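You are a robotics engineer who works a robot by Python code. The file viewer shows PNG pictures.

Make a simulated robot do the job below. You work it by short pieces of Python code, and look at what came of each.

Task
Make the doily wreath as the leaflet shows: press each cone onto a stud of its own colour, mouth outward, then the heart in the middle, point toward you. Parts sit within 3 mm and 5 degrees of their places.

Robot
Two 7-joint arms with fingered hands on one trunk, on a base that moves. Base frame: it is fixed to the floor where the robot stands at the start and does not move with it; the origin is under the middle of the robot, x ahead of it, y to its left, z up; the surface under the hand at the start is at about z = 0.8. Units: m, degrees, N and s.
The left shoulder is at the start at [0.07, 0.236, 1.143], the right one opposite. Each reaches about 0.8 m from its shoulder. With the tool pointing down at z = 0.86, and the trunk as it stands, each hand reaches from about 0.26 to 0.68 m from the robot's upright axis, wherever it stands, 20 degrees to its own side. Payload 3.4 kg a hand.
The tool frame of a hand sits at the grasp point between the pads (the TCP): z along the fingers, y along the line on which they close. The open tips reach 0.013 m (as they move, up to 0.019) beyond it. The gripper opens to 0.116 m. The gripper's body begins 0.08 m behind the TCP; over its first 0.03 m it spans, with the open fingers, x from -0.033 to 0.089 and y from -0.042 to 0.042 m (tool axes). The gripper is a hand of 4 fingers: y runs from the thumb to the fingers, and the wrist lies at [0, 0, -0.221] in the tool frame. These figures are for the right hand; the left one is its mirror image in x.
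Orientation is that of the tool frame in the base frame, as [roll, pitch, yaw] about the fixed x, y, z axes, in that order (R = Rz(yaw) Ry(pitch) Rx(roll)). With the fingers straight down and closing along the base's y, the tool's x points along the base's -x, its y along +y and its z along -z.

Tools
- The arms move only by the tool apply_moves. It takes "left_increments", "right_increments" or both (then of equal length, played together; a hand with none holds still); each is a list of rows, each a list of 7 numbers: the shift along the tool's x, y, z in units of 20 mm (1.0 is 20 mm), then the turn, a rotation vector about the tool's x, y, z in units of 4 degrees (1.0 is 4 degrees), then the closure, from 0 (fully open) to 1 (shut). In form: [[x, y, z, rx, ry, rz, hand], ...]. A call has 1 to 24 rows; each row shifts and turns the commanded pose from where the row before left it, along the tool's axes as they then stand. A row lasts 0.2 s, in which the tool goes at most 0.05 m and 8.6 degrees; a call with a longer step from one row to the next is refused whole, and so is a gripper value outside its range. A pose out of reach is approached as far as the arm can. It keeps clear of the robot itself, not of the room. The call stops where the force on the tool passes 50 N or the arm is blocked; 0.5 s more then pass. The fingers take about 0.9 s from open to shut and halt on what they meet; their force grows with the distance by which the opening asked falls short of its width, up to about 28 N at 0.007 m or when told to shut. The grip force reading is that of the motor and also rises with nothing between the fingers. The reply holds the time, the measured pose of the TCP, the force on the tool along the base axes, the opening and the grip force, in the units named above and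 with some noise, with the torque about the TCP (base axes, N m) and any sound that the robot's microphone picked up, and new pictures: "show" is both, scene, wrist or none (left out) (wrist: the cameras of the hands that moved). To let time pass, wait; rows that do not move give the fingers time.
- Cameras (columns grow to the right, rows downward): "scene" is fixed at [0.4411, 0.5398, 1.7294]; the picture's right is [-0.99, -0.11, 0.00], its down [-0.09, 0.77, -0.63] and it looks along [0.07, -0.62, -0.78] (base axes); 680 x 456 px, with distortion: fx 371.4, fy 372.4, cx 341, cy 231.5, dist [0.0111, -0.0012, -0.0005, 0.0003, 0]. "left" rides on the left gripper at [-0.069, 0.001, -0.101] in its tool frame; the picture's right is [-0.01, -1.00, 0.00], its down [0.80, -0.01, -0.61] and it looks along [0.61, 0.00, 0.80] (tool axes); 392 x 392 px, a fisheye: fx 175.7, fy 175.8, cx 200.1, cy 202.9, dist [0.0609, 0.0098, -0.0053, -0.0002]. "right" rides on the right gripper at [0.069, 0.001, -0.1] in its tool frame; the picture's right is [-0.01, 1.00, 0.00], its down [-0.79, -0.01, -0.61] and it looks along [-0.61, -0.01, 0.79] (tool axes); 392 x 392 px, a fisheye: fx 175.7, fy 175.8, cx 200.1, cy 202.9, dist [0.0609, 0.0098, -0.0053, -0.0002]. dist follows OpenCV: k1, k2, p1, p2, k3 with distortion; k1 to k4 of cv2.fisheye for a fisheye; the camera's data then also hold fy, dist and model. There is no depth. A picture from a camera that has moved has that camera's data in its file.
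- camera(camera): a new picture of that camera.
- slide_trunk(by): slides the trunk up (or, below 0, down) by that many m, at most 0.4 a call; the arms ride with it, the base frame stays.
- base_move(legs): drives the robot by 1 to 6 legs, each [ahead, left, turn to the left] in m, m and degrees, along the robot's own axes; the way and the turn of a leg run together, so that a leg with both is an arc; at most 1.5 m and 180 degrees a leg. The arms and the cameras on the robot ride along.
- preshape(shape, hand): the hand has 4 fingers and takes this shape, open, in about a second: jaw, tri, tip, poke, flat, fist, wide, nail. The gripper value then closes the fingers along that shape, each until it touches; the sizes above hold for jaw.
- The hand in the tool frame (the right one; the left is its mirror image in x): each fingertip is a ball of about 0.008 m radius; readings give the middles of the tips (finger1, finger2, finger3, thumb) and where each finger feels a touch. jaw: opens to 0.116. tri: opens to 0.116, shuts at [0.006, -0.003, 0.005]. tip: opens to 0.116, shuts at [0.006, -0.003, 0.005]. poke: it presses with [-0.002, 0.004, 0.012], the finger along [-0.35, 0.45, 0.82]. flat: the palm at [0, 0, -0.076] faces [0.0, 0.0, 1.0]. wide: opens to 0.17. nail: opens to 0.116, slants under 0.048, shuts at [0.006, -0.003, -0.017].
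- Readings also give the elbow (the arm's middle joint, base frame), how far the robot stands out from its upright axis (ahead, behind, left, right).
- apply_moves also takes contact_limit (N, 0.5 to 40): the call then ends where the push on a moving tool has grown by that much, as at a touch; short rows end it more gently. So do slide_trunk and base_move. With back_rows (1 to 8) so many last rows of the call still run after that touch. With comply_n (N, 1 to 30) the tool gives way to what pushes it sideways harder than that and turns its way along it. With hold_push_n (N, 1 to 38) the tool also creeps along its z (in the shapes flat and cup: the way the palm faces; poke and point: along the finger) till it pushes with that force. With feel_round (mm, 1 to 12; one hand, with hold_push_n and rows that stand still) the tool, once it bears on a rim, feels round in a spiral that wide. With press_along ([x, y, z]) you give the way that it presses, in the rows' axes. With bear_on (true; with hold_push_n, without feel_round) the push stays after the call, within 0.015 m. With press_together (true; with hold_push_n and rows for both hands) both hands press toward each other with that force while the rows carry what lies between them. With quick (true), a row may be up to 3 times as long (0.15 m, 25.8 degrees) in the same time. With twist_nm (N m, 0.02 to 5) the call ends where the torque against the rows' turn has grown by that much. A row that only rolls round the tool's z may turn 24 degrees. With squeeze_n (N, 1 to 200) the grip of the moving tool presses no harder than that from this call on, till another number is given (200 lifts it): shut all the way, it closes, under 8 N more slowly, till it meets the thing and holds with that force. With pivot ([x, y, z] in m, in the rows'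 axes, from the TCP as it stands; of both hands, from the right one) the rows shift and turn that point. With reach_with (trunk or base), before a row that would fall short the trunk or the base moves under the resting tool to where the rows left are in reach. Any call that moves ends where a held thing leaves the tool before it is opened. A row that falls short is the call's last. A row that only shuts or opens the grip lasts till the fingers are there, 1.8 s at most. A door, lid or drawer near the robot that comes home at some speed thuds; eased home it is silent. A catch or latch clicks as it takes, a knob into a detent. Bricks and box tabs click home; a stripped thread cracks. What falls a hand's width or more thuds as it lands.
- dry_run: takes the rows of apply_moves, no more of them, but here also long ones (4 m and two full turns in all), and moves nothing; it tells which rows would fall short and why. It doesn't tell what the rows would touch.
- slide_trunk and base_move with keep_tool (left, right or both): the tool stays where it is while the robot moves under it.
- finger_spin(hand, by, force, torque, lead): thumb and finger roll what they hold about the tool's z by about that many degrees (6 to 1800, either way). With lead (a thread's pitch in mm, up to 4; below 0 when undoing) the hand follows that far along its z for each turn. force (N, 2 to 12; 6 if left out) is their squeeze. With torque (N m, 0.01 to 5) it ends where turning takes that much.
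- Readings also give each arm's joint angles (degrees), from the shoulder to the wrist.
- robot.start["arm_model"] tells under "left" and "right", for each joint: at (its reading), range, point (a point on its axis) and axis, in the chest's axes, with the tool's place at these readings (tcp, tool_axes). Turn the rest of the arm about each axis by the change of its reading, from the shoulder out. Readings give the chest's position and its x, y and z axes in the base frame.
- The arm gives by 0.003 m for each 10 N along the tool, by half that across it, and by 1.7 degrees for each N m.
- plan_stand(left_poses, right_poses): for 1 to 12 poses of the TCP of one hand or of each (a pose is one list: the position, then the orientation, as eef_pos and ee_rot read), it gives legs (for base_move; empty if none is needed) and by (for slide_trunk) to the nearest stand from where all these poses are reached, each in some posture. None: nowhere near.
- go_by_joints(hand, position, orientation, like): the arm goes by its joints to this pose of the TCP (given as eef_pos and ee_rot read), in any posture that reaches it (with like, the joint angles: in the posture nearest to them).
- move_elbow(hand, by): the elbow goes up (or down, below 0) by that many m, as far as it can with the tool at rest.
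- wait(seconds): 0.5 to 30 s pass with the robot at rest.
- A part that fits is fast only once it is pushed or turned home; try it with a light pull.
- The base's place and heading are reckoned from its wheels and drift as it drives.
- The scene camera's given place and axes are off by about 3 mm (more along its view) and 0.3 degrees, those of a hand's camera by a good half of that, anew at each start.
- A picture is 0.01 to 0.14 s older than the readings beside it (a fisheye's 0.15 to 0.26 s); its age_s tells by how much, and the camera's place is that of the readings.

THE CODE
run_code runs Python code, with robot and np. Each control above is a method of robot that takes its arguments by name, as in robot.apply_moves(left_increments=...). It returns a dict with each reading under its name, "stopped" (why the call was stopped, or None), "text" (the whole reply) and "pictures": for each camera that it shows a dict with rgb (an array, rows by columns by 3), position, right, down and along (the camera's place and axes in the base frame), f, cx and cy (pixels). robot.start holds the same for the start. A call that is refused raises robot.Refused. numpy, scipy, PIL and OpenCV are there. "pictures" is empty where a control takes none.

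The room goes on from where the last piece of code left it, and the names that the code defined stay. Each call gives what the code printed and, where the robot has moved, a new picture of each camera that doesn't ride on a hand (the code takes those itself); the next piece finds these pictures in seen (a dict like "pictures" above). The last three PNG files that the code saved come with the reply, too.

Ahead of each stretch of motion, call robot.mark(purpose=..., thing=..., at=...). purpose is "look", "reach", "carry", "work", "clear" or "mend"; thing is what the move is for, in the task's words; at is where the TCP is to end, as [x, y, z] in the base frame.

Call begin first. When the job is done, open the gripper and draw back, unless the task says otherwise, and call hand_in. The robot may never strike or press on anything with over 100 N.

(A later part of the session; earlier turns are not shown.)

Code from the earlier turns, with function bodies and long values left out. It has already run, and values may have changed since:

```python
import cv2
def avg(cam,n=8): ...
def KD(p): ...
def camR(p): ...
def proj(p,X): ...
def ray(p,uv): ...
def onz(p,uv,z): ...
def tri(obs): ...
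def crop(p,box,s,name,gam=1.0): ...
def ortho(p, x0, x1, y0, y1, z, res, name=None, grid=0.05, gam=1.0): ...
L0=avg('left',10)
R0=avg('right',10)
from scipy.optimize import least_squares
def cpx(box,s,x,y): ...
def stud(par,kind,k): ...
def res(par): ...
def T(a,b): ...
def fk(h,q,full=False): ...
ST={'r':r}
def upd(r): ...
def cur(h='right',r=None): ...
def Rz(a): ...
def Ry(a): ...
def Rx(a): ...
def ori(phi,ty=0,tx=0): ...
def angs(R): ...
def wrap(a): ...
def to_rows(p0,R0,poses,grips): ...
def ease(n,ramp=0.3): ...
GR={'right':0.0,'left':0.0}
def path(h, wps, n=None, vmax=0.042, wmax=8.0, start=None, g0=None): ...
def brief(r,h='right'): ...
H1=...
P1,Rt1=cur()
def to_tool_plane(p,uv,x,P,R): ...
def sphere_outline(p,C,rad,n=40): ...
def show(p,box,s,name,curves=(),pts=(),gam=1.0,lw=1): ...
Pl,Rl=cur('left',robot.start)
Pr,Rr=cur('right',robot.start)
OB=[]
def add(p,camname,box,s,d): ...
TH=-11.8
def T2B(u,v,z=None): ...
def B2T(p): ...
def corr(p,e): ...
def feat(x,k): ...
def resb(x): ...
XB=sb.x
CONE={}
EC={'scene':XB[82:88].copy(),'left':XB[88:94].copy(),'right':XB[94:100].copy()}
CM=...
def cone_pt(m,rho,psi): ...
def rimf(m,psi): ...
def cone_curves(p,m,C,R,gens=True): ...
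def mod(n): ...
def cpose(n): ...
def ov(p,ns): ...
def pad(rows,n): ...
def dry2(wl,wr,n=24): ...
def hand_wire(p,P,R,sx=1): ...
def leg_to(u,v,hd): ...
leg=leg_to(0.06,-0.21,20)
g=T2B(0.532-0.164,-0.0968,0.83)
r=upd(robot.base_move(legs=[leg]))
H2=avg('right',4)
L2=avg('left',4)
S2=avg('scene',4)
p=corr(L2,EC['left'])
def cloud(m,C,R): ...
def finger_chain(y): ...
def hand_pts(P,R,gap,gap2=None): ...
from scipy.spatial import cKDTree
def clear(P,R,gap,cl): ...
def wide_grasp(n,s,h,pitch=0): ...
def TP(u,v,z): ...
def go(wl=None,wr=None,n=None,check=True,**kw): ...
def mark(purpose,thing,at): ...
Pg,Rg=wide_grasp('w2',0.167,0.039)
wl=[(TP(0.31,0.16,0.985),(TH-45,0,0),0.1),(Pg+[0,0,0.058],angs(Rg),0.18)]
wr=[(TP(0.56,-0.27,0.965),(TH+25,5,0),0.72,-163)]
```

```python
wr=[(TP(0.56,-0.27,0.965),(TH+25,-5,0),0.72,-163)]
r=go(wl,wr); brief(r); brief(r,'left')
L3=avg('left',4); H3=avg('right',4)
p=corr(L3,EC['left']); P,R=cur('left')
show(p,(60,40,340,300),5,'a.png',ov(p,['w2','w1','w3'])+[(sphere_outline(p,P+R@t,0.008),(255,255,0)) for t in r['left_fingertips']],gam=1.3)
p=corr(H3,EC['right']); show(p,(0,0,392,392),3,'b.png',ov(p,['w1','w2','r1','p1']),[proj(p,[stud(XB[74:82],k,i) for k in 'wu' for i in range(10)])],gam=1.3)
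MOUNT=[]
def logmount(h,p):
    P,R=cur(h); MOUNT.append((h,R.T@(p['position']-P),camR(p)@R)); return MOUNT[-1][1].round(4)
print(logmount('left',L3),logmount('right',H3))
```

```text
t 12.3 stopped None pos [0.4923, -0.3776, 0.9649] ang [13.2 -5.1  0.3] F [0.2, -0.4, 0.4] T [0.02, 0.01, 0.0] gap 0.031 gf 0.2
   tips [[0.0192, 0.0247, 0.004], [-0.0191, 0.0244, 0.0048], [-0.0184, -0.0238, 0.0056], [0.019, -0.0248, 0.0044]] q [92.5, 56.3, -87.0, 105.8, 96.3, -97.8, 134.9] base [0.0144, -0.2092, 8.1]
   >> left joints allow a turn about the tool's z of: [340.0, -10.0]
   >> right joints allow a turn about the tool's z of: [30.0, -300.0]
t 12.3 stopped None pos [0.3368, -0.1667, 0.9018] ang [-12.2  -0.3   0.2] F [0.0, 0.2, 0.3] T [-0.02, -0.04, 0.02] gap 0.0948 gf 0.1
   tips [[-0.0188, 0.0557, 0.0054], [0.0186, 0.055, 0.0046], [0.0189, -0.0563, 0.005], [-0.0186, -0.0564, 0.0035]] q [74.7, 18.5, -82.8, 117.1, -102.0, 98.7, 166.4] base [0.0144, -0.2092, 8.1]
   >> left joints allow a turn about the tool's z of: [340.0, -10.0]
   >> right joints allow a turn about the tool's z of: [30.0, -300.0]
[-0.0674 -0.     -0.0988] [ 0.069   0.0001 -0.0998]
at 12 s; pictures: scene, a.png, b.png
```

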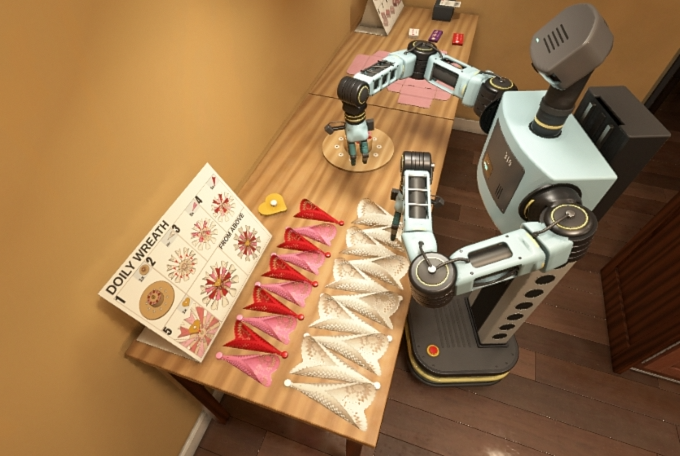

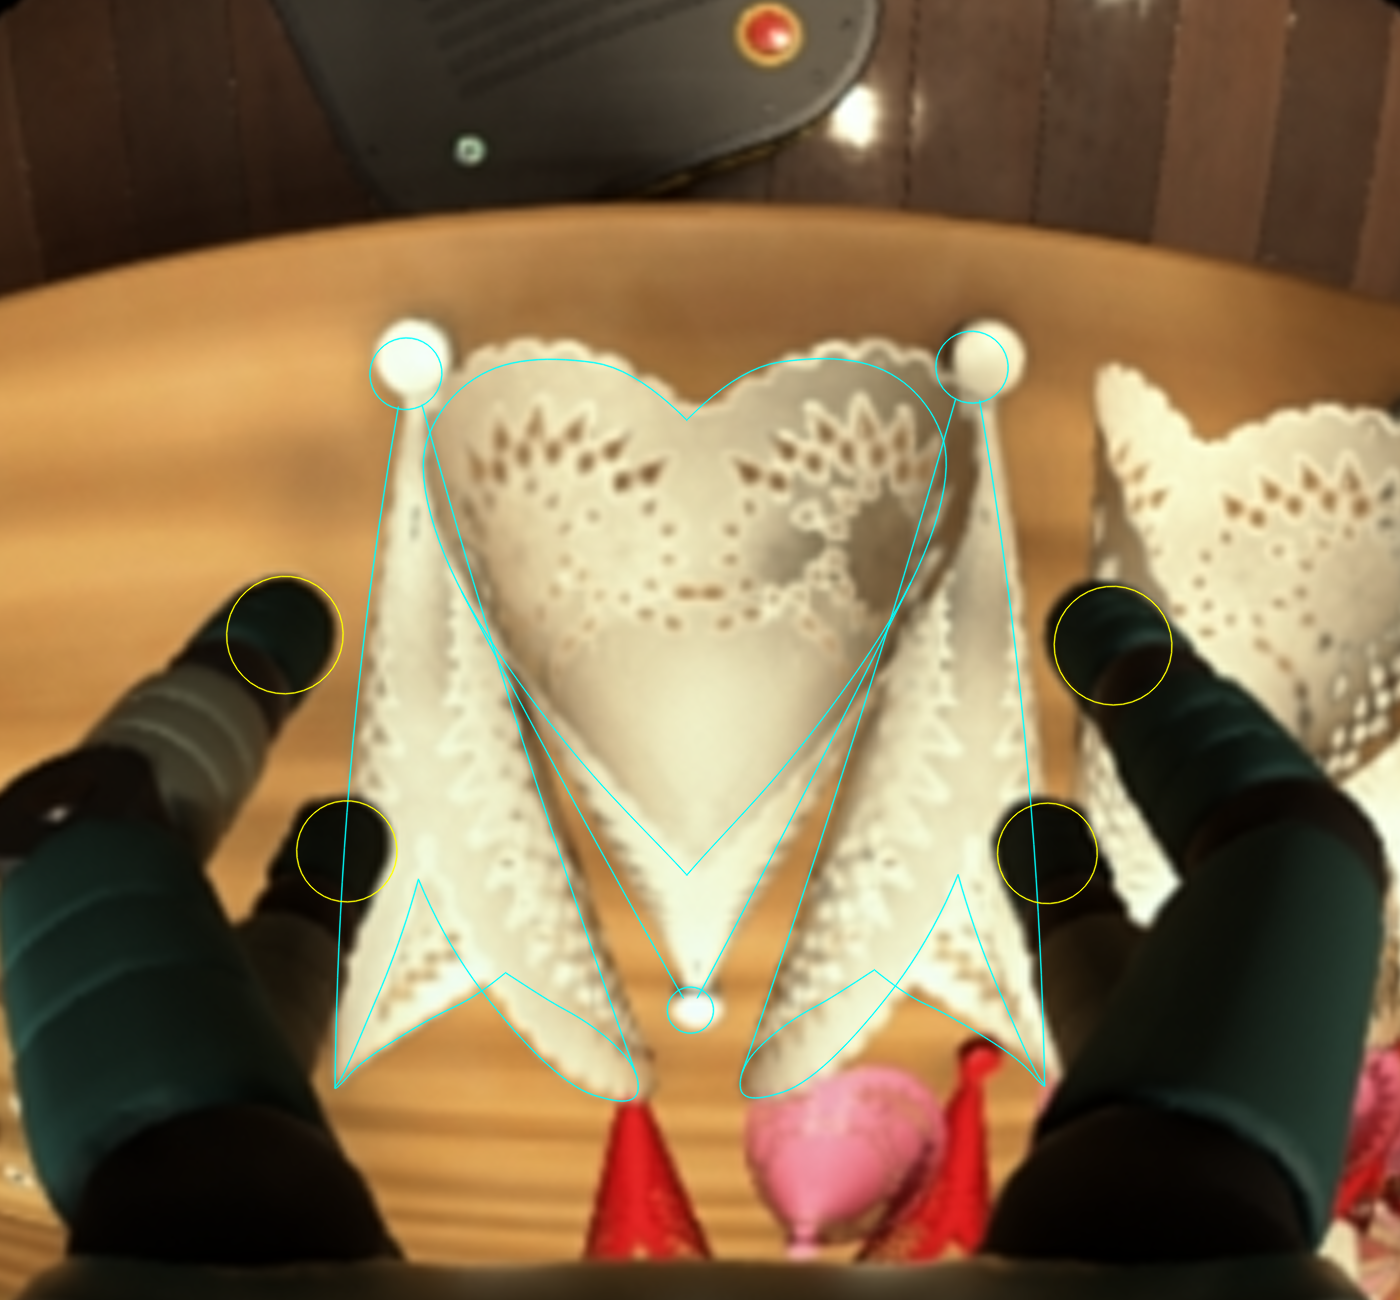

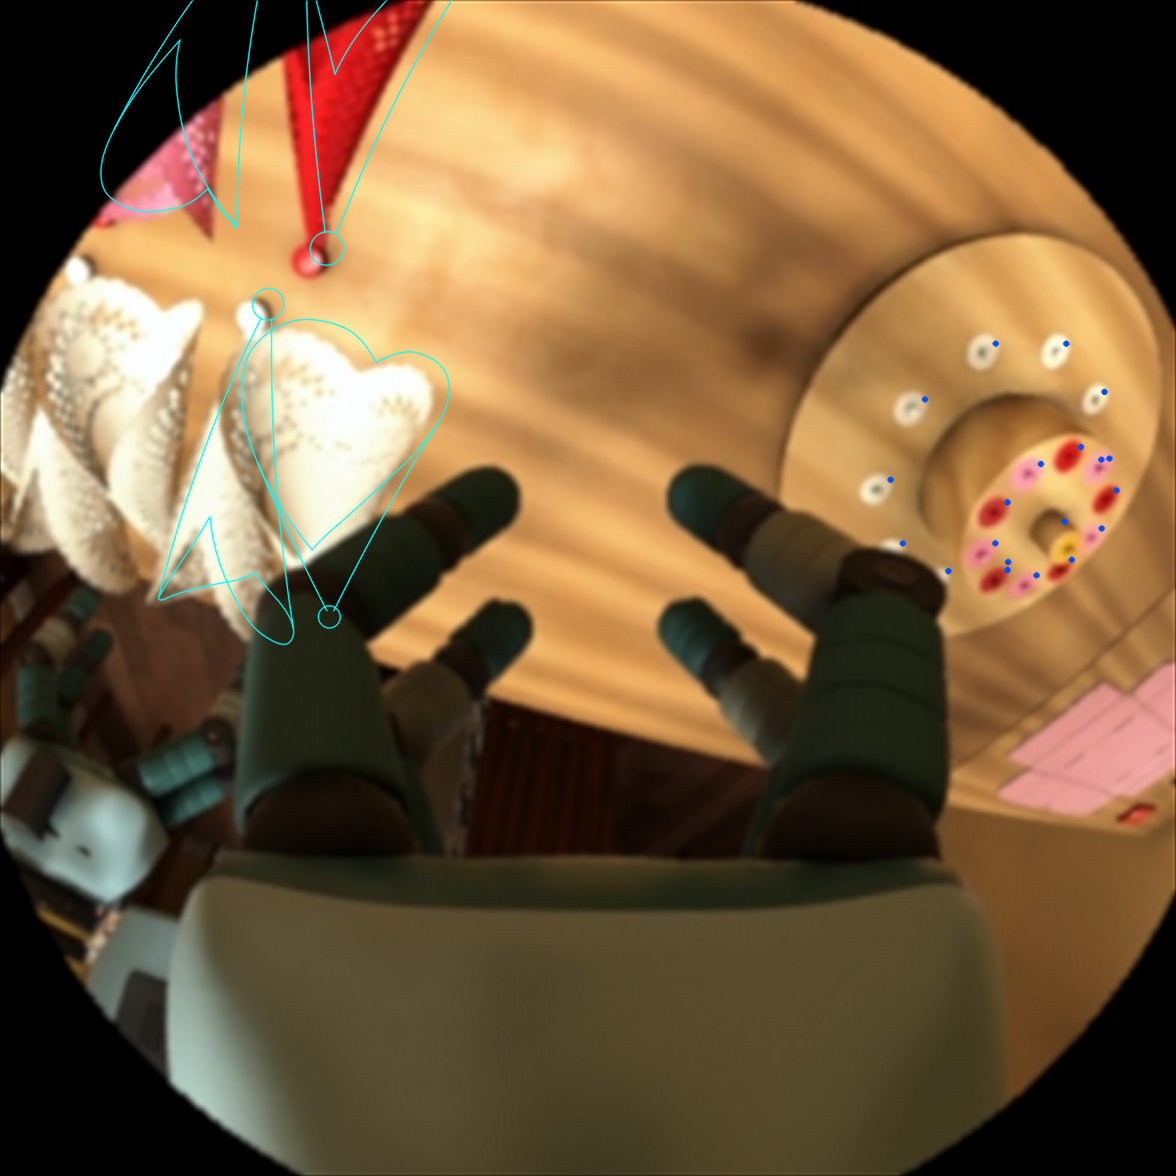

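```python
from scipy.ndimage import map_coordinates
def lab(p):
    if '_lab' not in p or p.get('_labid')!=id(p['rgb']):
        p['_lab']=cv2.cvtColor((np.clip(p['rgb'],0,255)/255).astype(np.float32),cv2.COLOR_RGB2Lab); p['_labid']=id(p['rgb'])
    return p['_lab']
def samp(I,uv): return np.stack([map_coordinates(I[...,c],[uv[...,1],uv[...,0]],order=3,mode='nearest') for c in range(I.shape[2])],-1)
def edge_search(p,uv,nrm,rng,wt=(0.5,1,1)):
    t=np.arange(-rng,rng+1e-6,0.25); q=uv[:,None]+t[None,:,None]*nrm[:,None]
    v=samp(lab(p),q)*np.array(wt); g=np.linalg.norm(np.gradient(v,axis=1),axis=2)*4
    k=np.clip(g.argmax(1),1,len(t)-2); i=np.arange(len(uv))
    a,b,c=g[i,k-1],g[i,k],g[i,k+1]; off=np.clip(0.5*(a-c)/np.minimum(a-2*b+c,-1e-9),-1,1)
    ok=(g.argmax(1)>0)&(g.argmax(1)<len(t)-1)
    return t[k]+off*0.25,np.where(ok,b,0)
def fit_blob(p,outline,rng=2.5,shift=(0,0),use=None,wt=(0.5,1,1)):
    o=outline[:-1]; c=o.mean(0); tg=np.roll(o,-1,0)-np.roll(o,1,0); n=np.c_[tg[:,1],-tg[:,0]]; n/=np.linalg.norm(n,axis=1)[:,None]
    if (n*(o-c)).sum()<0: n=-n
    if use is not None: m=use(n); o=o[m]; n=n[m]
    x=np.r_[shift,0.]
    for it in range(4):
        d,g=edge_search(p,o+x[:2]+x[2]*n,n,rng if it<2 else 1.5,wt); w=np.minimum(g/np.median(g+1e-6),1)
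        A=np.c_[n,np.ones(len(n))]; e=np.zeros(len(n))
        for k in range(6):
            W=w/(1+(e/0.35)**2); dx=np.linalg.lstsq(np.r_[A*np.sqrt(W)[:,None],[[0,0,0.3]]],np.r_[d*np.sqrt(W),-0.3*x[2]],rcond=None)[0]; e=d-A@dx
        x+=dx
    return x,np.median(np.abs(e))
def disc(p,C,rad=0.009,n=33):
    t=np.linspace(0,2*np.pi,n); return proj(p,np.array(C)+rad*np.c_[np.cos(t),np.sin(t),0*t])
def meas_feat(p,k,X,shift=(0,0),**kw):
    o=disc(p,X) if k[0] in 'SUC' else sphere_outline(p,X,0.008,33)
    x,e=fit_blob(p,o,shift=shift,**kw); return proj(p,X)[0]+x[:2],o+x[:2],x[2],e
def measure(p,cam,keys,shift=(0,0),name=None,box=(0,0,392,392),s=3,store=True):
    q=corr(p,EC[cam]); cs=[];out={}
    for k in keys:
        uv,o,dr,e=meas_feat(q,k,feat(XB,k),shift); out[k]=uv; cs.append(o)
        print(k,(uv-proj(q,feat(XB,k))[0]).round(2),round(dr,2),round(e,2),end=' | ')
    print()
    if name: show(q,box,s,name,cs,gam=1.3)
    return out
mH3=measure(H3,'right',['S-3','S-4','S-5','S-6','S-7','U8','U7','U6','U5','U4','U3','U2','U9','C0'],(-4,3),'a.png',(260,90,392,220),8)
mH3.update(measure(H3,'right',['r1b'],(-6,4)))
mH2=measure(H2,'right',['S0','S1','S2','U0','U1','U2','U3','U9','w1b'],(0,0),'b.png',(0,60,392,300),4)
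mL3=measure(L3,'left',['w1b','w3b','w2b'],(2,-2),'c.png',(100,70,300,280),5)
```

```text
S-3 [-4.81  3.13] 0.58 0.08 | S-4 [-4.32  2.92] 0.53 0.09 | S-5 [-3.52  2.64] 0.4 0.03 | S-6 [-3.17  2.72] 0.47 0.07 | S-7 [-1.09  2.75] 0.97 0.12 | U8 [-4.82  3.41] -0.13 0.04 | U7 [-4.64  3.55] 0.23 0.07 | U6 [-4.19  3.18] -0.03 0.09 | U5 [-3.8   3.15] 0.14 0.07 | U4 [-3.7   3.12] -0.13 0.06 | U3 [-3.31  3.11] -0.08 0.24 | U2 [-4.04  3.9 ] -0.82 0.31 | U9 [-4.82  3.46] 0.16 0.12 | C0 [-4.05  3.9 ] 0.46 0.22 | 
r1b [-7.1   4.93] -0.31 0.3 | 
S0 [0.32 0.39] 0.42 0.1 | S1 [0.08 0.25] 0.42 0.12 | S2 [0.43 0.58] 0.64 0.12 | U0 [0.32 0.69] -0.25 0.07 | U1 [0.2  0.35] 0.08 0.15 | U2 [0.06 0.52] -0.15 0.1 | U3 [-0.4   0.37] 0.44 0.14 | U9 [0.19 0.6 ] 0.11 0.09 | w1b [0.84 1.4 ] 0.75 0.17 | 
w1b [ 1.49 -3.4 ] 0.19 0.06 | w3b [ 3.31 -1.86] 0.02 0.13 | w2b [ 1.45 -0.65] -0.2 0.38 |
at 12 s; pictures: a.png, b.png, c.png
```

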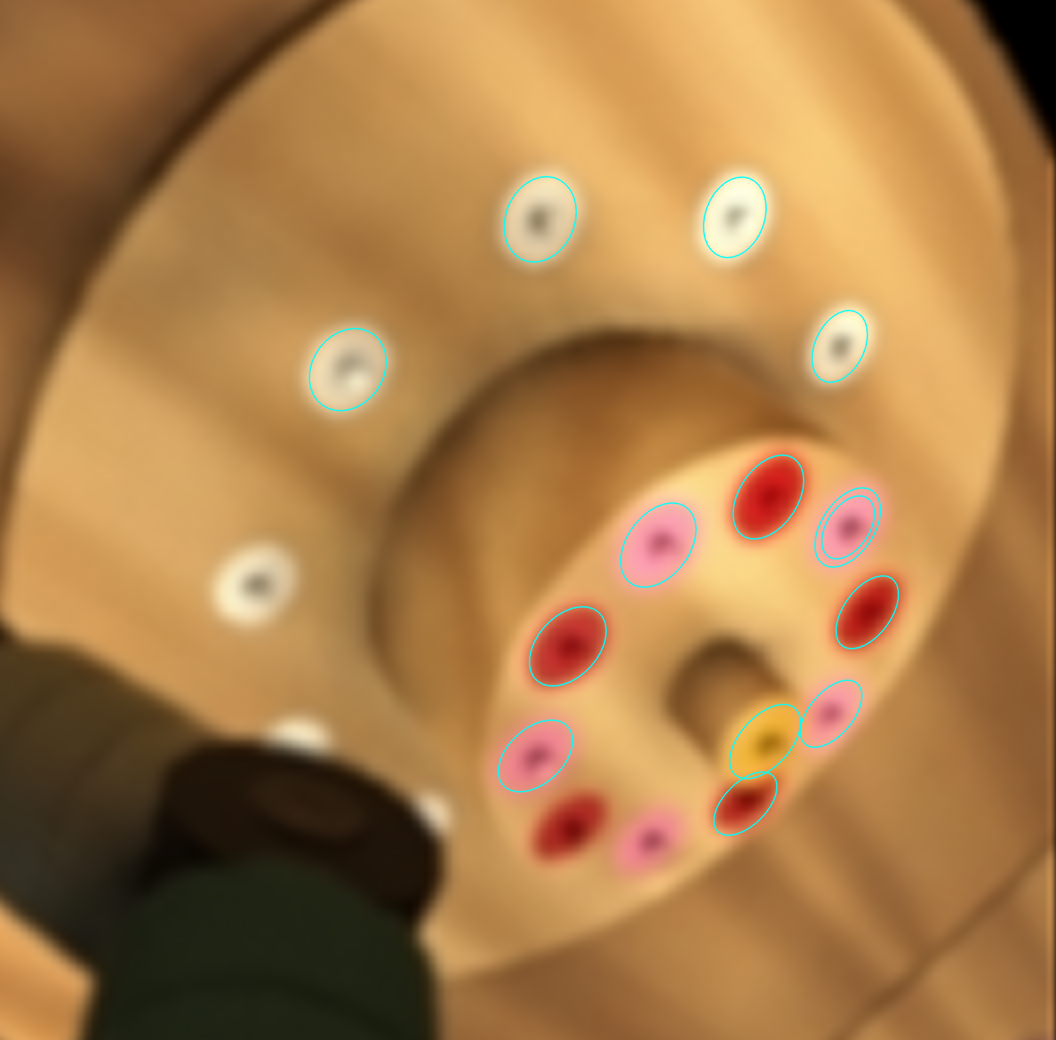

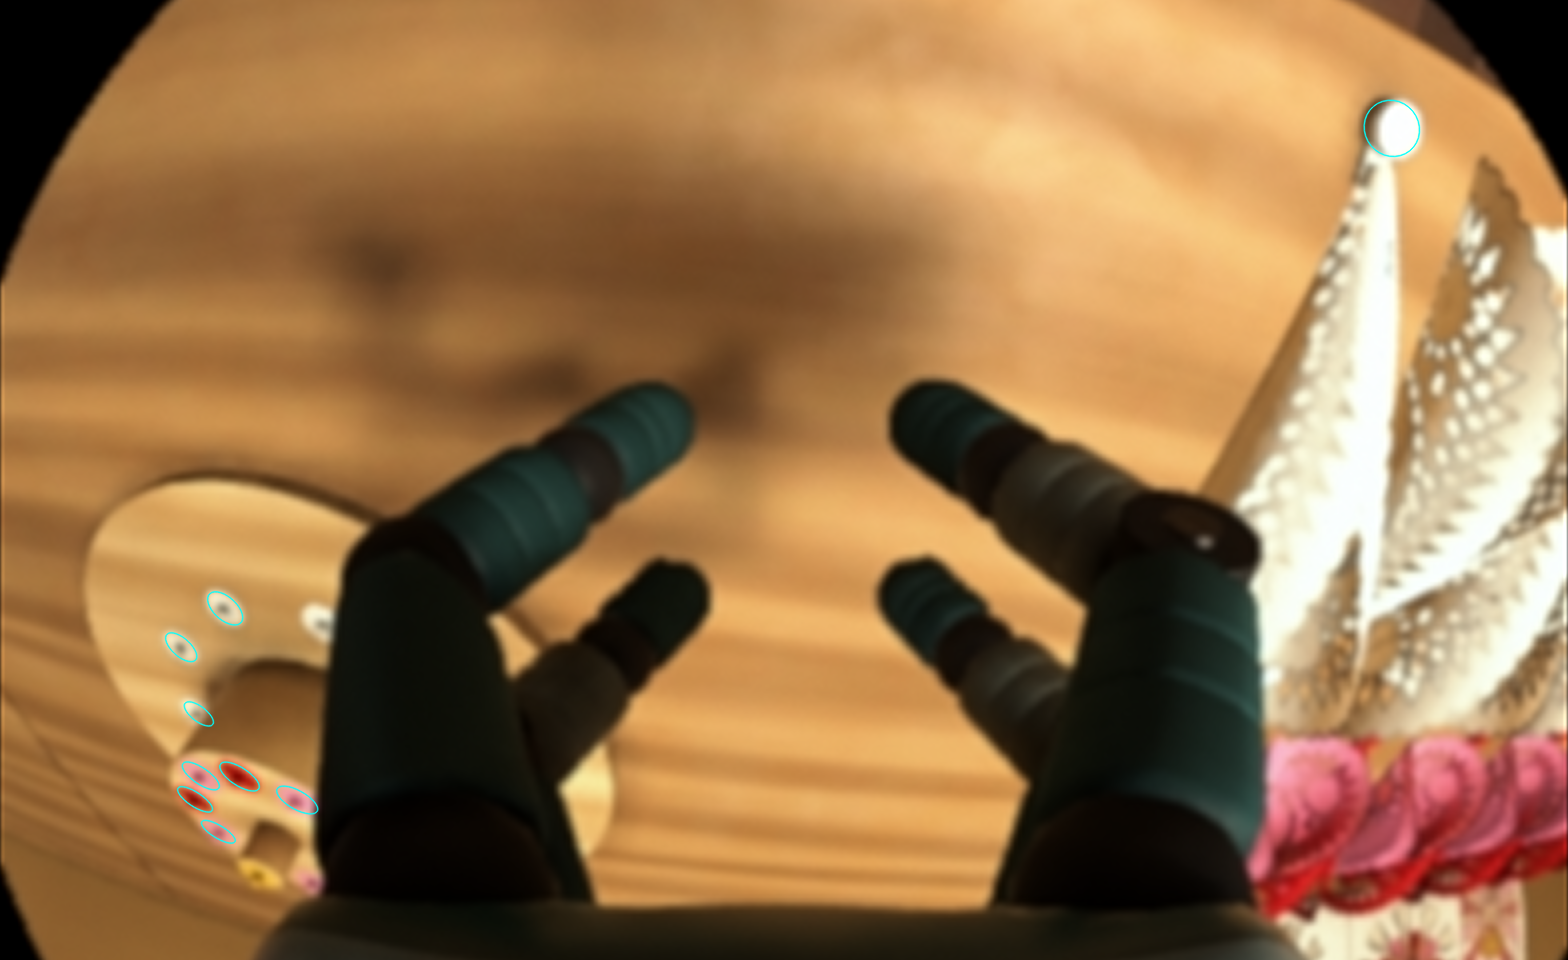

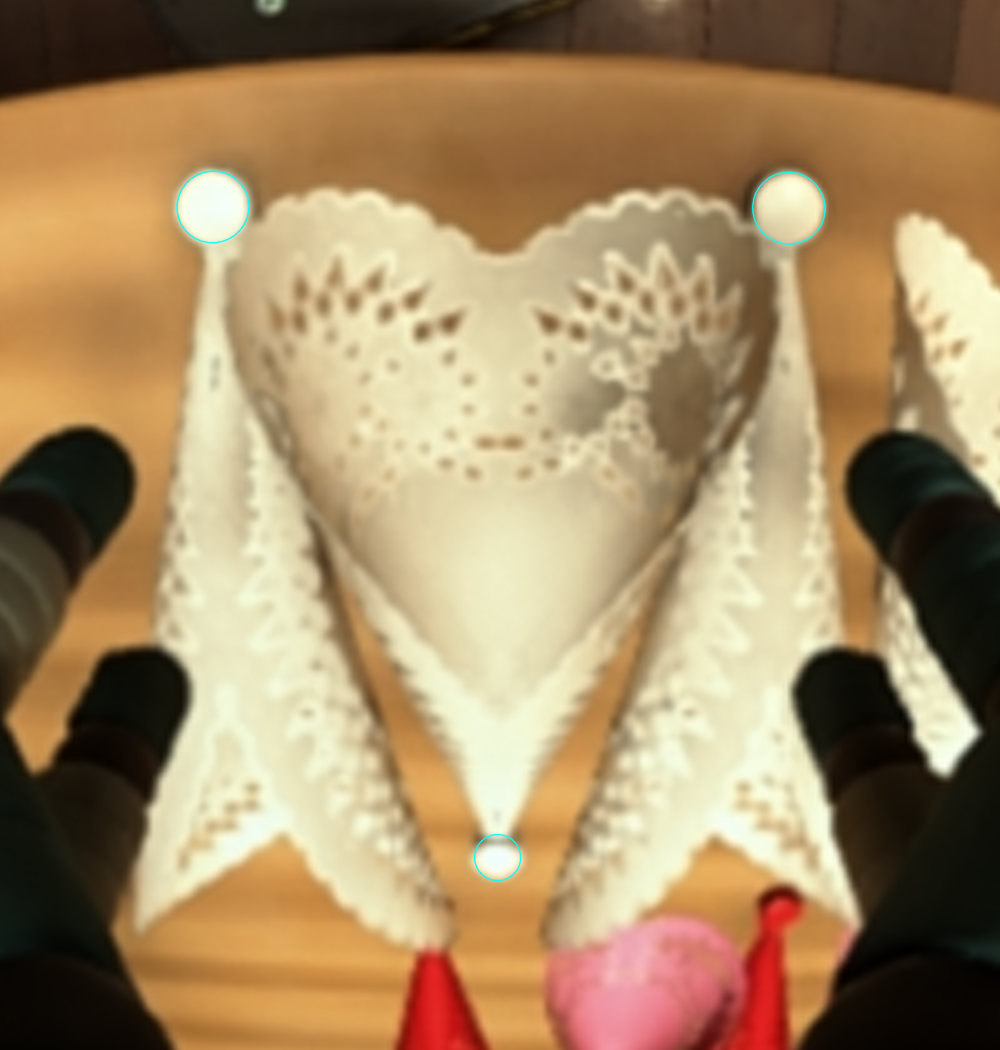

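```python
EP={}
def addm(p,cam,m,ep,skip=()):
    EP[id(p)]=ep
    for k,uv in m.items():
        if k not in skip: OB.append((p,cam,k,uv))
addm(H3,'right',mH3,1,('S-7','U2')); addm(H2,'right',mH2,1); addm(L3,'left',mL3,1)
addm(L3,'left',{'w2n':cpx((100,70),5,499,259),'w1n':cpx((100,70),5,287,833),'w3n':cpx((100,70),5,712,836),'w2a':cpx((100,70),5,497,722),'r1b':cpx((100,70),5,430,975)},1,('r1b',))
addm(L2,'left',{'w9b':cpx((0,0),3,940,338),'w8b':cpx((0,0),3,1120,439)},1)
OB=[o for o in OB if not(o[0] is H1 and o[2]=='w1a')]
def moved(p,d):
    # d: dx,dy,dyaw(deg) about the robot axis near (0,-0.2)
    q=dict(p); R=Rz(d[2]); c=np.array([0,-0.2,0]); q['position']=R@(p['position']-c)+c+[d[0],d[1],0]
    for k in('right','down','along'): q[k]=R@p[k]
    return q
def run_ba(sp=0.0005,sr=0.0012,nep=1):
    ims=[]; 
    for o in OB:
        if o[1]!='scene' and not any(o[0] is i for i in ims): ims.append(o[0])
    idx={id(p):i for i,p in enumerate(ims)}
    groups={}
    for o in OB: groups.setdefault(id(o[0]),[]).append(o)
    def f(x):
        E={'scene':x[82:88],'left':x[88:94],'right':x[94:100]}; r=[]; D=x[100:100+3*nep].reshape(-1,3); N=x[100+3*nep:].reshape(-1,6)
        for g in groups.values():
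            p,c=g[0][0],g[0][1]; e=E[c]+(N[idx[id(p)]] if c!='scene' else 0); q=corr(p,e)
            if EP.get(id(p),0): q=moved(q,D[EP[id(p)]-1])
            w=np.array([0.3 if o[2][-1] not in 'na' else (0.7 if o[2][-1]=='n' else 1.2) for o in g])
            r.append(((proj(q,[feat(x,o[2]) for o in g])-np.array([o[3] for o in g]))/w[:,None]).ravel())
        r.append(E['scene']/np.r_[0.003,0.003,0.005,[0.005]*3])
        for c in('left','right'): r.append(E[c]/np.r_[0.0015,0.0015,0.002,[0.003]*3])
        r.append((D/[0.004,0.004,0.4]).ravel()); r.append((N/np.r_[[sp]*3,[sr]*3]).ravel()); r.append([x[62]])
        return np.concatenate(r)
    x=np.r_[XB[:100],np.zeros(3*nep+6*len(ims))]
    s=least_squares(f,x,loss='soft_l1',f_scale=1.5,x_scale='jac',max_nfev=30); x=s.x
    print('cost',s.cost,'shape',x[63:74].round(4),'\nwreath',x[74:82].round(4),'\ncams',x[82:100].reshape(3,6).round(4),'\ndrift',x[100:100+3*nep].round(4),'\nper image',x[100+3*nep:].reshape(-1,6).round(4))
    return x
np.set_printoptions(suppress=True,linewidth=160)
X1=run_ba()
```

```text
cost 86.5231472572853 shape [0.8044 0.191  0.8014 0.1021 0.8518 0.8042 0.1427 0.7963 0.074  0.8334 0.8199] 
wreath [  0.5065  -0.6222 168.1061   0.0823   0.8066   0.0422   0.8602   0.8799] 
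cams [[ 0.0028  0.0023 -0.002   0.0011 -0.0006 -0.0014]
 [-0.0001  0.0011  0.0031  0.0018 -0.0038 -0.0048]
 [ 0.0037  0.0001 -0.0015 -0.0003 -0.0011 -0.0022]] 
drift [-0.0006 -0.0003  0.0788] 
per image [[-0.0002  0.0002  0.0001  0.0005  0.0004  0.    ]
 [ 0.0004 -0.     -0.0002 -0.0004 -0.0008 -0.0007]
 [-0.0003  0.0007  0.0001  0.0009  0.0004 -0.0002]
 [ 0.0001  0.0003 -0.      0.0004 -0.0003 -0.0007]
 [ 0.0002 -0.0008  0.0005 -0.0005  0.      0.    ]
 [-0.0001  0.0001 -0.0006 -0.      0.0002  0.0005]
 [ 0.0001 -0.0003  0.0003 -0.0004 -0.0002  0.0002]
 [ 0.     -0.0001 -0.0002 -0.0003 -0.0004 -0.0001]]
at 12 s; pictures: none, as the robot has not moved
```

```python
Ha=avg('right',2); print(Ha['position'],H3['position'],Ha['age_s'],H3['age_s'],np.abs(Ha['rgb']-H3['rgb']).mean())
r=upd(robot.wait(seconds=0.5)); brief(r); brief(r,'left')
H4=avg('right',4); L4=avg('left',4)
print(H4['position'],H4['along'],H3['along'],L4['position'],L3['position'])
mH4=measure(H4,'right',['S-3','S-4','S-5','S-6','U8','U7','U6','U5','U4','U9','C0'],(-3,2),'a.png',(260,90,392,220),8)
mL4=measure(L4,'left',['w1b','w3b','w2b'],(1,-1),'c.png',(100,70,300,280),5)
print(logmount('left',L4),logmount('right',H4))
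```

```text
[ 0.568  -0.3605  1.0582] [ 0.568  -0.3605  1.0582] 0.229 0.229 0.67707956
t 12.8 stopped None pos [0.4923, -0.3777, 0.9649] ang [13.3 -5.1  0.3] F [0.2, 0.1, -0.4] T [0.02, 0.01, -0.01] gap 0.031 gf 0.0
   tips [[0.0192, 0.0247, 0.004], [-0.0191, 0.0244, 0.0048], [-0.0184, -0.0238, 0.0056], [0.019, -0.0248, 0.0044]] q [92.5, 56.3, -87.0, 105.7, 96.3, -97.8, 134.9] base [0.0144, -0.2092, 8.1]
   >> right_mean force: [-0.18, -0.21, -0.14]
t 12.8 stopped None pos [0.3368, -0.1666, 0.9018] ang [-12.2  -0.3   0.2] F [0.0, 0.2, -0.3] T [0.02, -0.01, -0.05] gap 0.0948 gf 0.2
   tips [[-0.0188, 0.0557, 0.0054], [0.0186, 0.055, 0.0046], [0.0189, -0.0563, 0.005], [-0.0186, -0.0564, 0.0035]] q [74.7, 18.5, -82.8, 117.1, -101.9, 98.7, 166.4] base [0.0144, -0.2092, 8.1]
   >> right_mean force: [-0.18, -0.21, -0.14]
[ 0.5681 -0.3606  1.0583] [-0.6593 -0.1458 -0.7375] [-0.6591 -0.1456 -0.7377] [ 0.2714 -0.1528  1.0011] [ 0.2714 -0.1529  1.001 ]
S-3 [-4.73  2.44] 0.59 0.09 | S-4 [-4.38  2.28] 0.51 0.05 | S-5 [-3.66  2.03] 0.49 0.05 | S-6 [-3.24  2.09] 0.45 0.06 | U8 [-4.76  2.62] -0.1 0.06 | U7 [-4.58  2.66] 0.21 0.07 | U6 [-4.19  2.42] 0.01 0.09 | U5 [-3.82  2.33] 0.17 0.06 | U4 [-3.7   2.39] -0.13 0.03 | U9 [-4.74  2.65] 0.18 0.06 | C0 [-4.14  2.94] 0.57 0.13 | 
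w1b [ 1.14 -2.3 ] 0.12 0.07 | w3b [ 2.57 -0.82] -0.01 0.1 | w2b [ 1.05 -0.4 ] -0.1 0.28 | 
[-0.0674 -0.     -0.0989] [ 0.0691  0.0003 -0.0999]
at 13 s; pictures: scene, a.png, c.png
```

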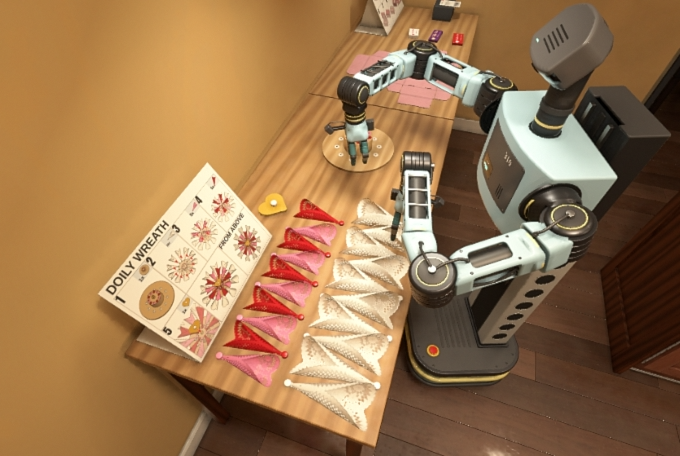

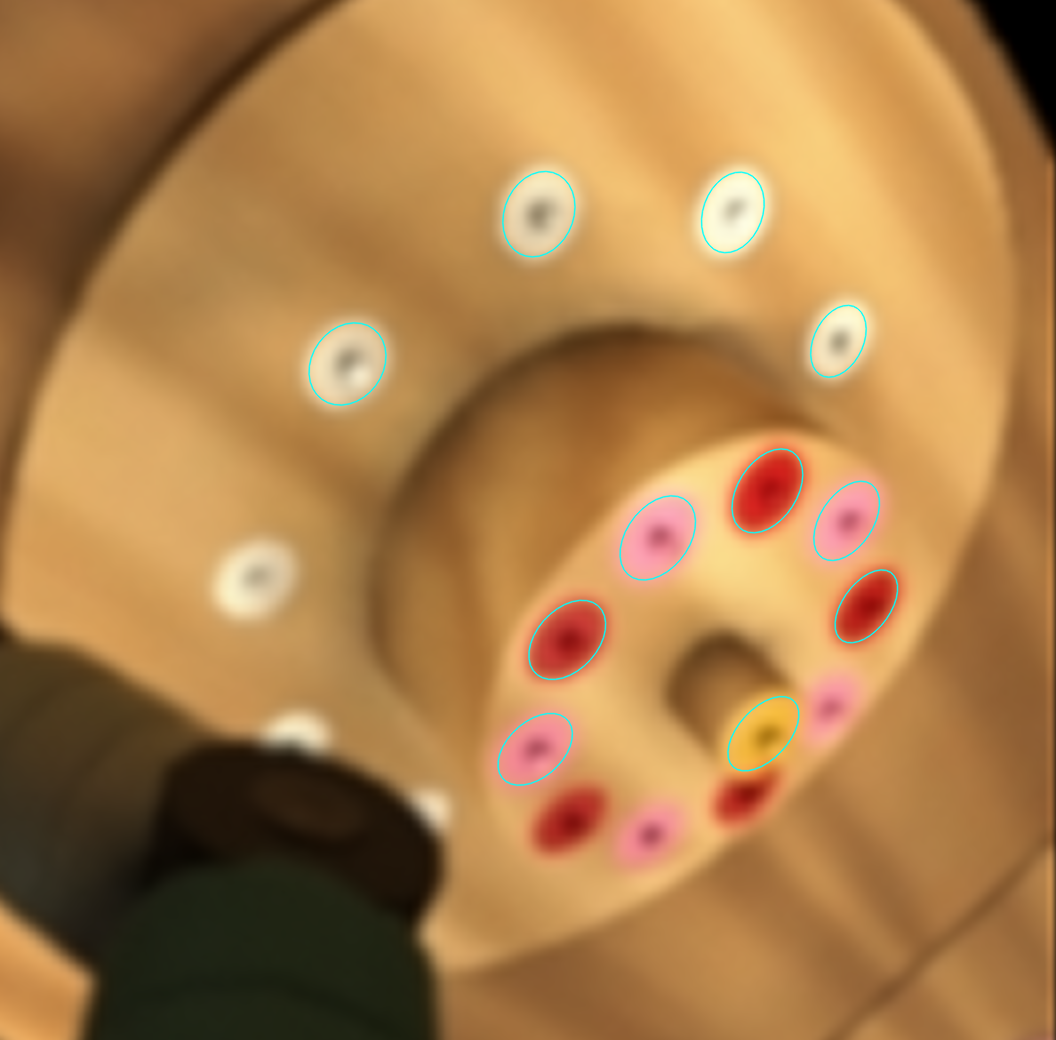

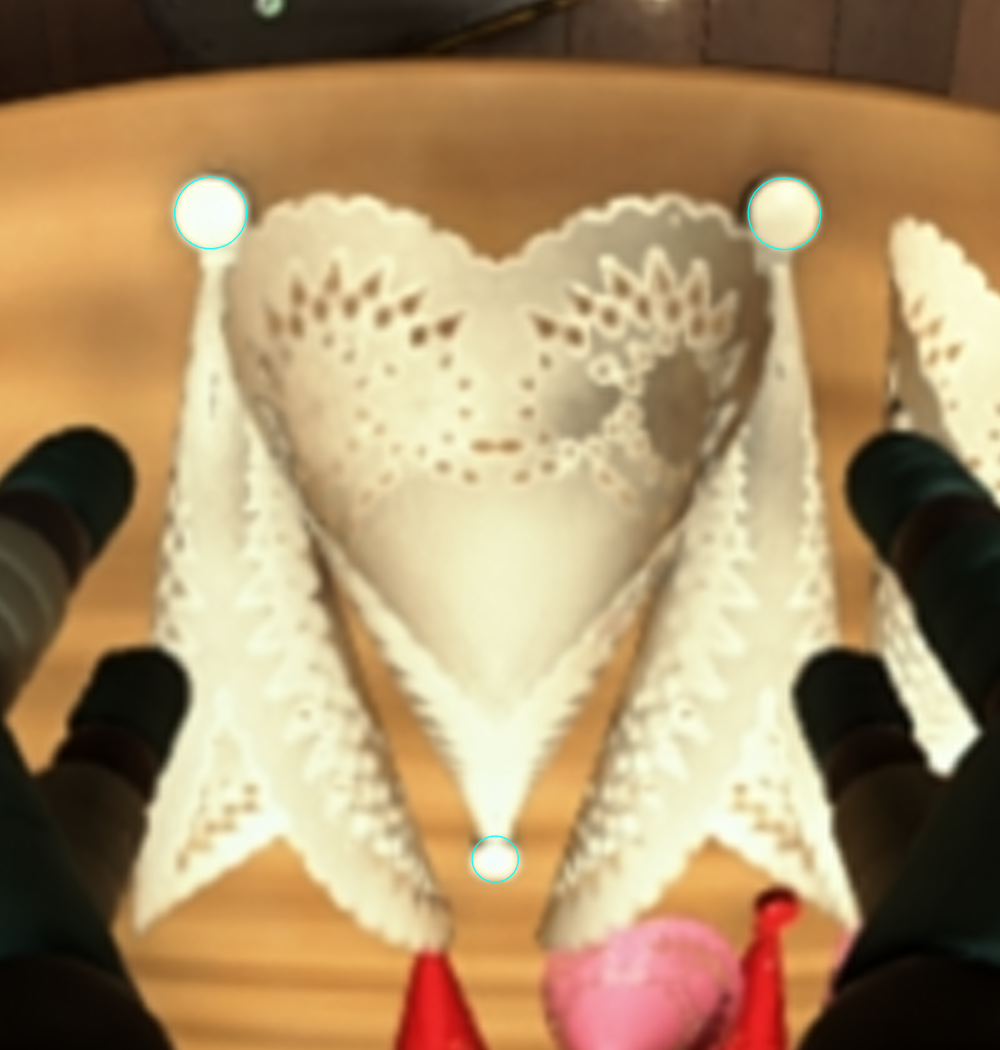

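```python
S4=avg('scene',4)
def pshift(A,B,box):
    x0,y0,x1,y1=box; a=cv2.cvtColor(A['rgb'][y0:y1,x0:x1].astype(np.float32),cv2.COLOR_RGB2GRAY); b=cv2.cvtColor(B['rgb'][y0:y1,x0:x1].astype(np.float32),cv2.COLOR_RGB2GRAY)
    return cv2.findTransformECC(a,b,np.eye(2,3,dtype=np.float32),cv2.MOTION_TRANSLATION)[1][:,2].round(2)
print('base',pshift(S2,S4,(420,338,446,362)),'head',pshift(S2,S4,(545,20,600,90)),'leaflet',pshift(S2,S4,(140,220,220,300)))
def fit_tips(p,h,r,name=None,E=None):
    P,R=cur(h,r); q=p if E is None else corr(p,E); out=[];cs=[]
    for t in r[h+'_fingertips']:
        t=np.array(t); M,K,Tp=finger_chain(abs(t[1])); d=Tp-K; d/=np.linalg.norm(d); d3=np.array([0,np.sign(t[1])*d[0],d[1]])
        c=proj(q,P+R@t)[0]; dv=proj(q,P+R@(t+0.005*d3))[0]-c; dv/=np.linalg.norm(dv)
        o=sphere_outline(q,P+R@t,0.0072,49)
        x,e=fit_blob(q,o,rng=3.5,use=lambda n:n@dv>-0.15,wt=(1,1,1)); out.append(c+x[:2]); cs.append(proj(q,P+R@t)[0]+x[:2]+(o-c)*(1+x[2]/np.linalg.norm(o-c,axis=1).mean()))
        print(t,x.round(2),round(e,2))
    if name: show(q,(80,135,320,240),6,name,cs,gam=0.6)
    return out
ftR=fit_tips(H4,'right',ST['r'],'a.png'); ftL=fit_tips(L4,'left',ST['r'],'b.png')
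```

```text
base [-0.15 -0.  ] head [ 0.12 -3.36] leaflet [-0. -0.]
[0.0192 0.0247 0.004 ] [-4.86 -1.19  0.36] 0.06
[-0.0191  0.0244  0.0048] [-2.59 -1.98  0.94] 0.14
[-0.0184 -0.0238  0.0056] [-3.66 -0.57  0.77] 0.13
[ 0.019  -0.0248  0.0044] [-1.3  -1.21  0.23] 0.07
[-0.0188  0.0557  0.0054] [-3.34  0.21  0.97] 0.08
[0.0186 0.055  0.0046] [-3.12 -0.53  1.15] 0.12
[ 0.0189 -0.0563  0.005 ] [-1.07 -0.98  1.19] 0.15
[-0.0186 -0.0564  0.0035] [-2.5  -1.77  0.92] 0.09
at 13 s; pictures: a.png, b.png
```

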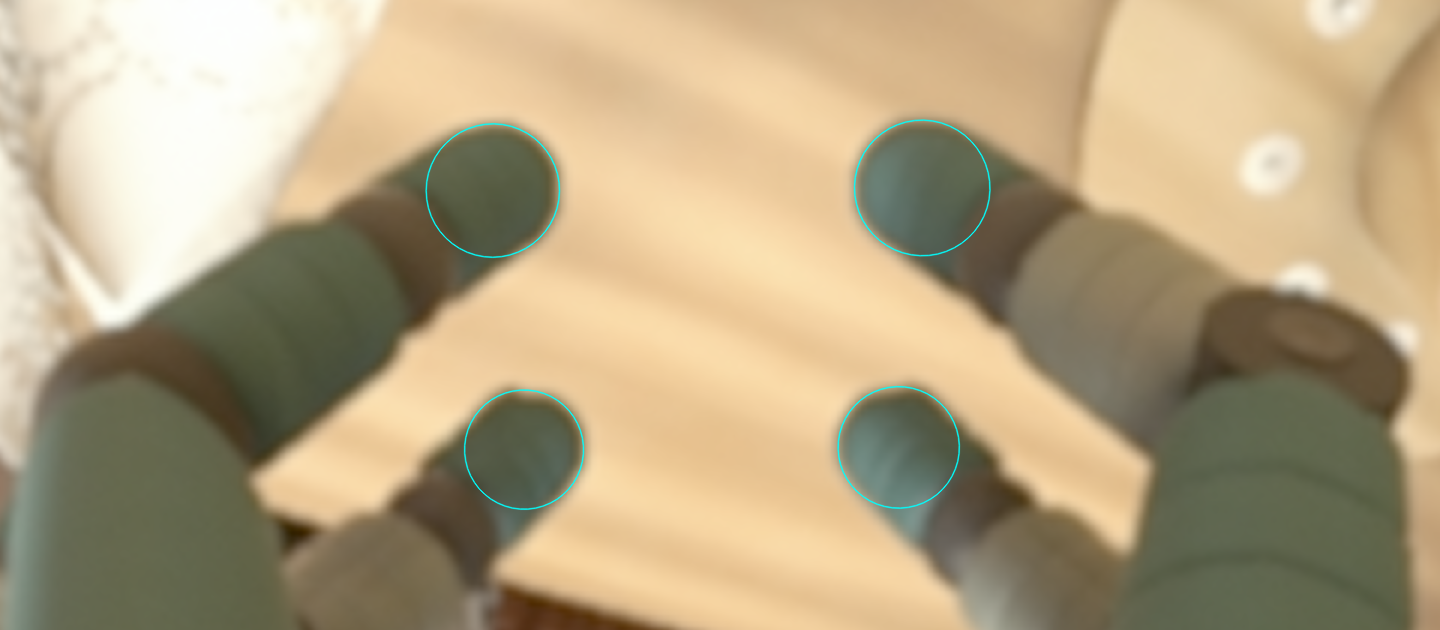

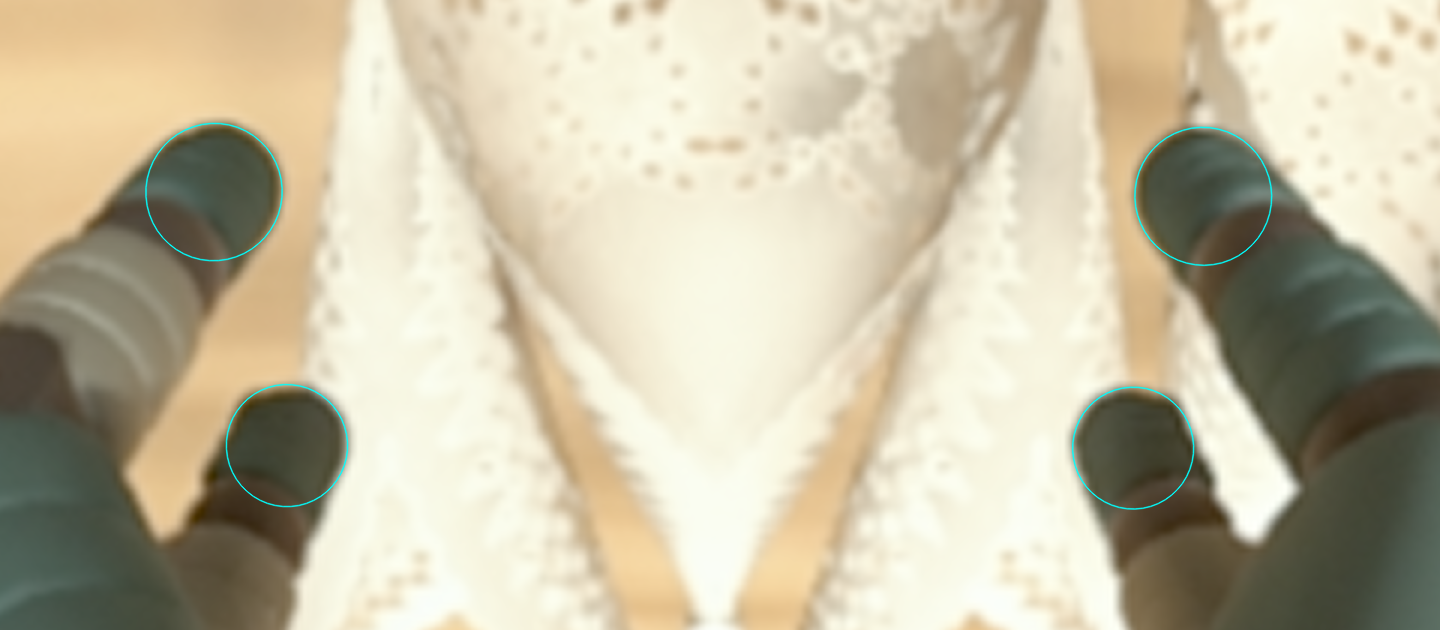

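```python
OB=[o for o in OB if o[0] is not H3 and o[0] is not L3]
addm(H4,'right',mH4,1); addm(L4,'left',mL4,1)
addm(H4,'right',measure(H4,'right',['r1b'],(-6,4)),1)
addm(L4,'left',{'w2n':cpx((100,70),5,497,263),'w1n':cpx((100,70),5,286,835),'w3n':cpx((100,70),5,709,838),'w2a':cpx((100,70),5,495,724)},1)
def orth(M): U,S,Vt=np.linalg.svd(M); return U@Vt
MT={'right':np.array([0.069,0.001,-0.100]),'left':np.array([-0.069,0.001,-0.1005])}
MR={'right':orth(np.mean([camR(H1)@Rt1,camR(R0)@Pr_R if False else camR(R0)@Rr]+[m[2] for m in MOUNT if m[0]=='right'],0)),
    'left':orth(np.mean([camR(L0)@Rl]+[m[2] for m in MOUNT if m[0]=='left'],0))}
def toolpose(p,h):
    R=camR(p).T@MR[h]; return p['position']-R@MT[h],R
def toolcam(h,E=None):
    q=dict(H4 if h=='right' else L4); q['position']=MT[h].copy(); q['right'],q['down'],q['along']=MR[h]; q.pop('_lab',None)
    return corr(q,EC[h] if E is None else E)
nomR=np.array([[0.019,0.0244,0.0046],[-0.019,0.0242,0.0046],[-0.019,-0.0240,0.0046],[0.019,-0.0246,0.0046]])
nomL=np.array([[-0.019,0.0556,0.0048],[0.019,0.0554,0.0048],[0.019,-0.056,0.0048],[-0.019,-0.056,0.0046]])
def run_ba(sp=0.0004,sr=0.0008,nep=1,x0=None):
    ims=[]; 
    for o in OB:
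        if o[1]!='scene' and not any(o[0] is i for i in ims): ims.append(o[0])
    idx={id(p):i for i,p in enumerate(ims)}
    groups={}
    for o in OB: groups.setdefault(id(o[0]),[]).append(o)
    def f(x):
        E={'scene':x[82:88],'left':x[88:94],'right':x[94:100]}; r=[]; D=x[100:100+3*nep].reshape(-1,3); N=x[100+3*nep:].reshape(-1,6)
        for g in groups.values():
            p,c=g[0][0],g[0][1]; e=E[c]+(N[idx[id(p)]] if c!='scene' else 0); q=corr(p,e)
            if EP.get(id(p),0): q=moved(q,D[EP[id(p)]-1])
            w=np.array([0.3 if o[2][-1] not in 'na' else (0.7 if o[2][-1]=='n' else 1.2) for o in g])
            r.append(((proj(q,[feat(x,o[2]) for o in g])-np.array([o[3] for o in g]))/w[:,None]).ravel())
        r.append(((proj(toolcam('right',E['right']),nomR)-ftR)/1.2).ravel()); r.append(((proj(toolcam('left',E['left']),nomL)-ftL)/1.2).ravel())
        r.append(E['scene']/np.r_[0.003,0.003,0.005,[0.005]*3])
        for c in('left','right'): r.append(E[c]/np.r_[0.0018,0.0018,0.002,[0.003]*3])
        r.append((D/[0.004,0.004,0.4]).ravel()); r.append((N/np.r_[[sp]*3,[sr]*3]).ravel()); r.append([x[62]])
        return np.concatenate(r)
    x=np.r_[XB[:100],np.zeros(3*nep+6*len(ims))]
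    s=least_squares(f,x,loss='soft_l1',f_scale=1.5,x_scale='jac',max_nfev=30); x=s.x
    print('cost',s.cost,'shape',x[63:74].round(4),'\nwreath',x[74:82].round(4),'\ncams',x[82:100].reshape(3,6).round(4),'\ndrift',x[100:100+3*nep].round(4),'\nper image',x[100+3*nep:].reshape(-1,6).round(4))
    print('tips',(proj(toolcam('right',x[94:100]),nomR)-ftR).round(1).tolist(),(proj(toolcam('left',x[88:94]),nomL)-ftL).round(1).tolist())
    return x
X1=run_ba()
for h,p in(('right',H4),('left',L4)): print(h,toolpose(p,h)[0].round(4),cur(h)[0],angs(toolpose(p,h)[1]).round(2),angs(cur(h)[1]).round(2))
```

```text
r1b [-6.55  4.18] -0.36 0.25 | 
cost 92.27549427250378 shape [0.804  0.1912 0.8012 0.1023 0.8514 0.8041 0.1428 0.7962 0.0741 0.8333 0.8199] 
wreath [  0.5069  -0.6234 168.1112   0.0823   0.8065   0.0422   0.8602   0.8797] 
cams [[ 0.0026  0.0014 -0.0016  0.0011 -0.0005 -0.0022]
 [ 0.0016  0.0007  0.0028  0.0018 -0.0024 -0.0049]
 [ 0.002   0.0011 -0.0014 -0.0014 -0.0027 -0.0037]] 
drift [-0.0008 -0.0021  0.1494] 
per image [[-0.0003  0.0002  0.0001  0.0003  0.0003  0.0001]
 [ 0.0002 -0.0001 -0.0001 -0.0003 -0.0002 -0.0003]
 [-0.0001  0.0004  0.0002  0.0004  0.0002 -0.0001]
 [ 0.0001  0.0003  0.      0.0003 -0.0001 -0.0005]
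 [ 0.0002  0.     -0.0004 -0.0001 -0.0002  0.0003]
 [ 0.     -0.0001 -0.0002 -0.0002 -0.0003  0.    ]
 [ 0.0005 -0.0005  0.0002 -0.0002 -0.0002 -0.0001]
 [-0.0001 -0.0002  0.0001 -0.0003  0.      0.0001]]
tips [[-0.9, -0.3], [-1.8, 0.5], [-0.2, 0.7], [-2.5, 0.2]] [[1.3, -0.5], [1.4, 0.5], [-0.2, 0.4], [0.4, -0.6]]
right [ 0.4923 -0.377   0.9648] [ 0.4923 -0.3777  0.9649] [13.32 -5.06  0.31] [13.3 -5.1  0.3]
left [ 0.3386 -0.166   0.9003] [ 0.3368 -0.1666  0.9018] [-12.25  -0.27   0.2 ] [-12.2  -0.3   0.2]
at 13 s; pictures: none, as the robot has not moved
```

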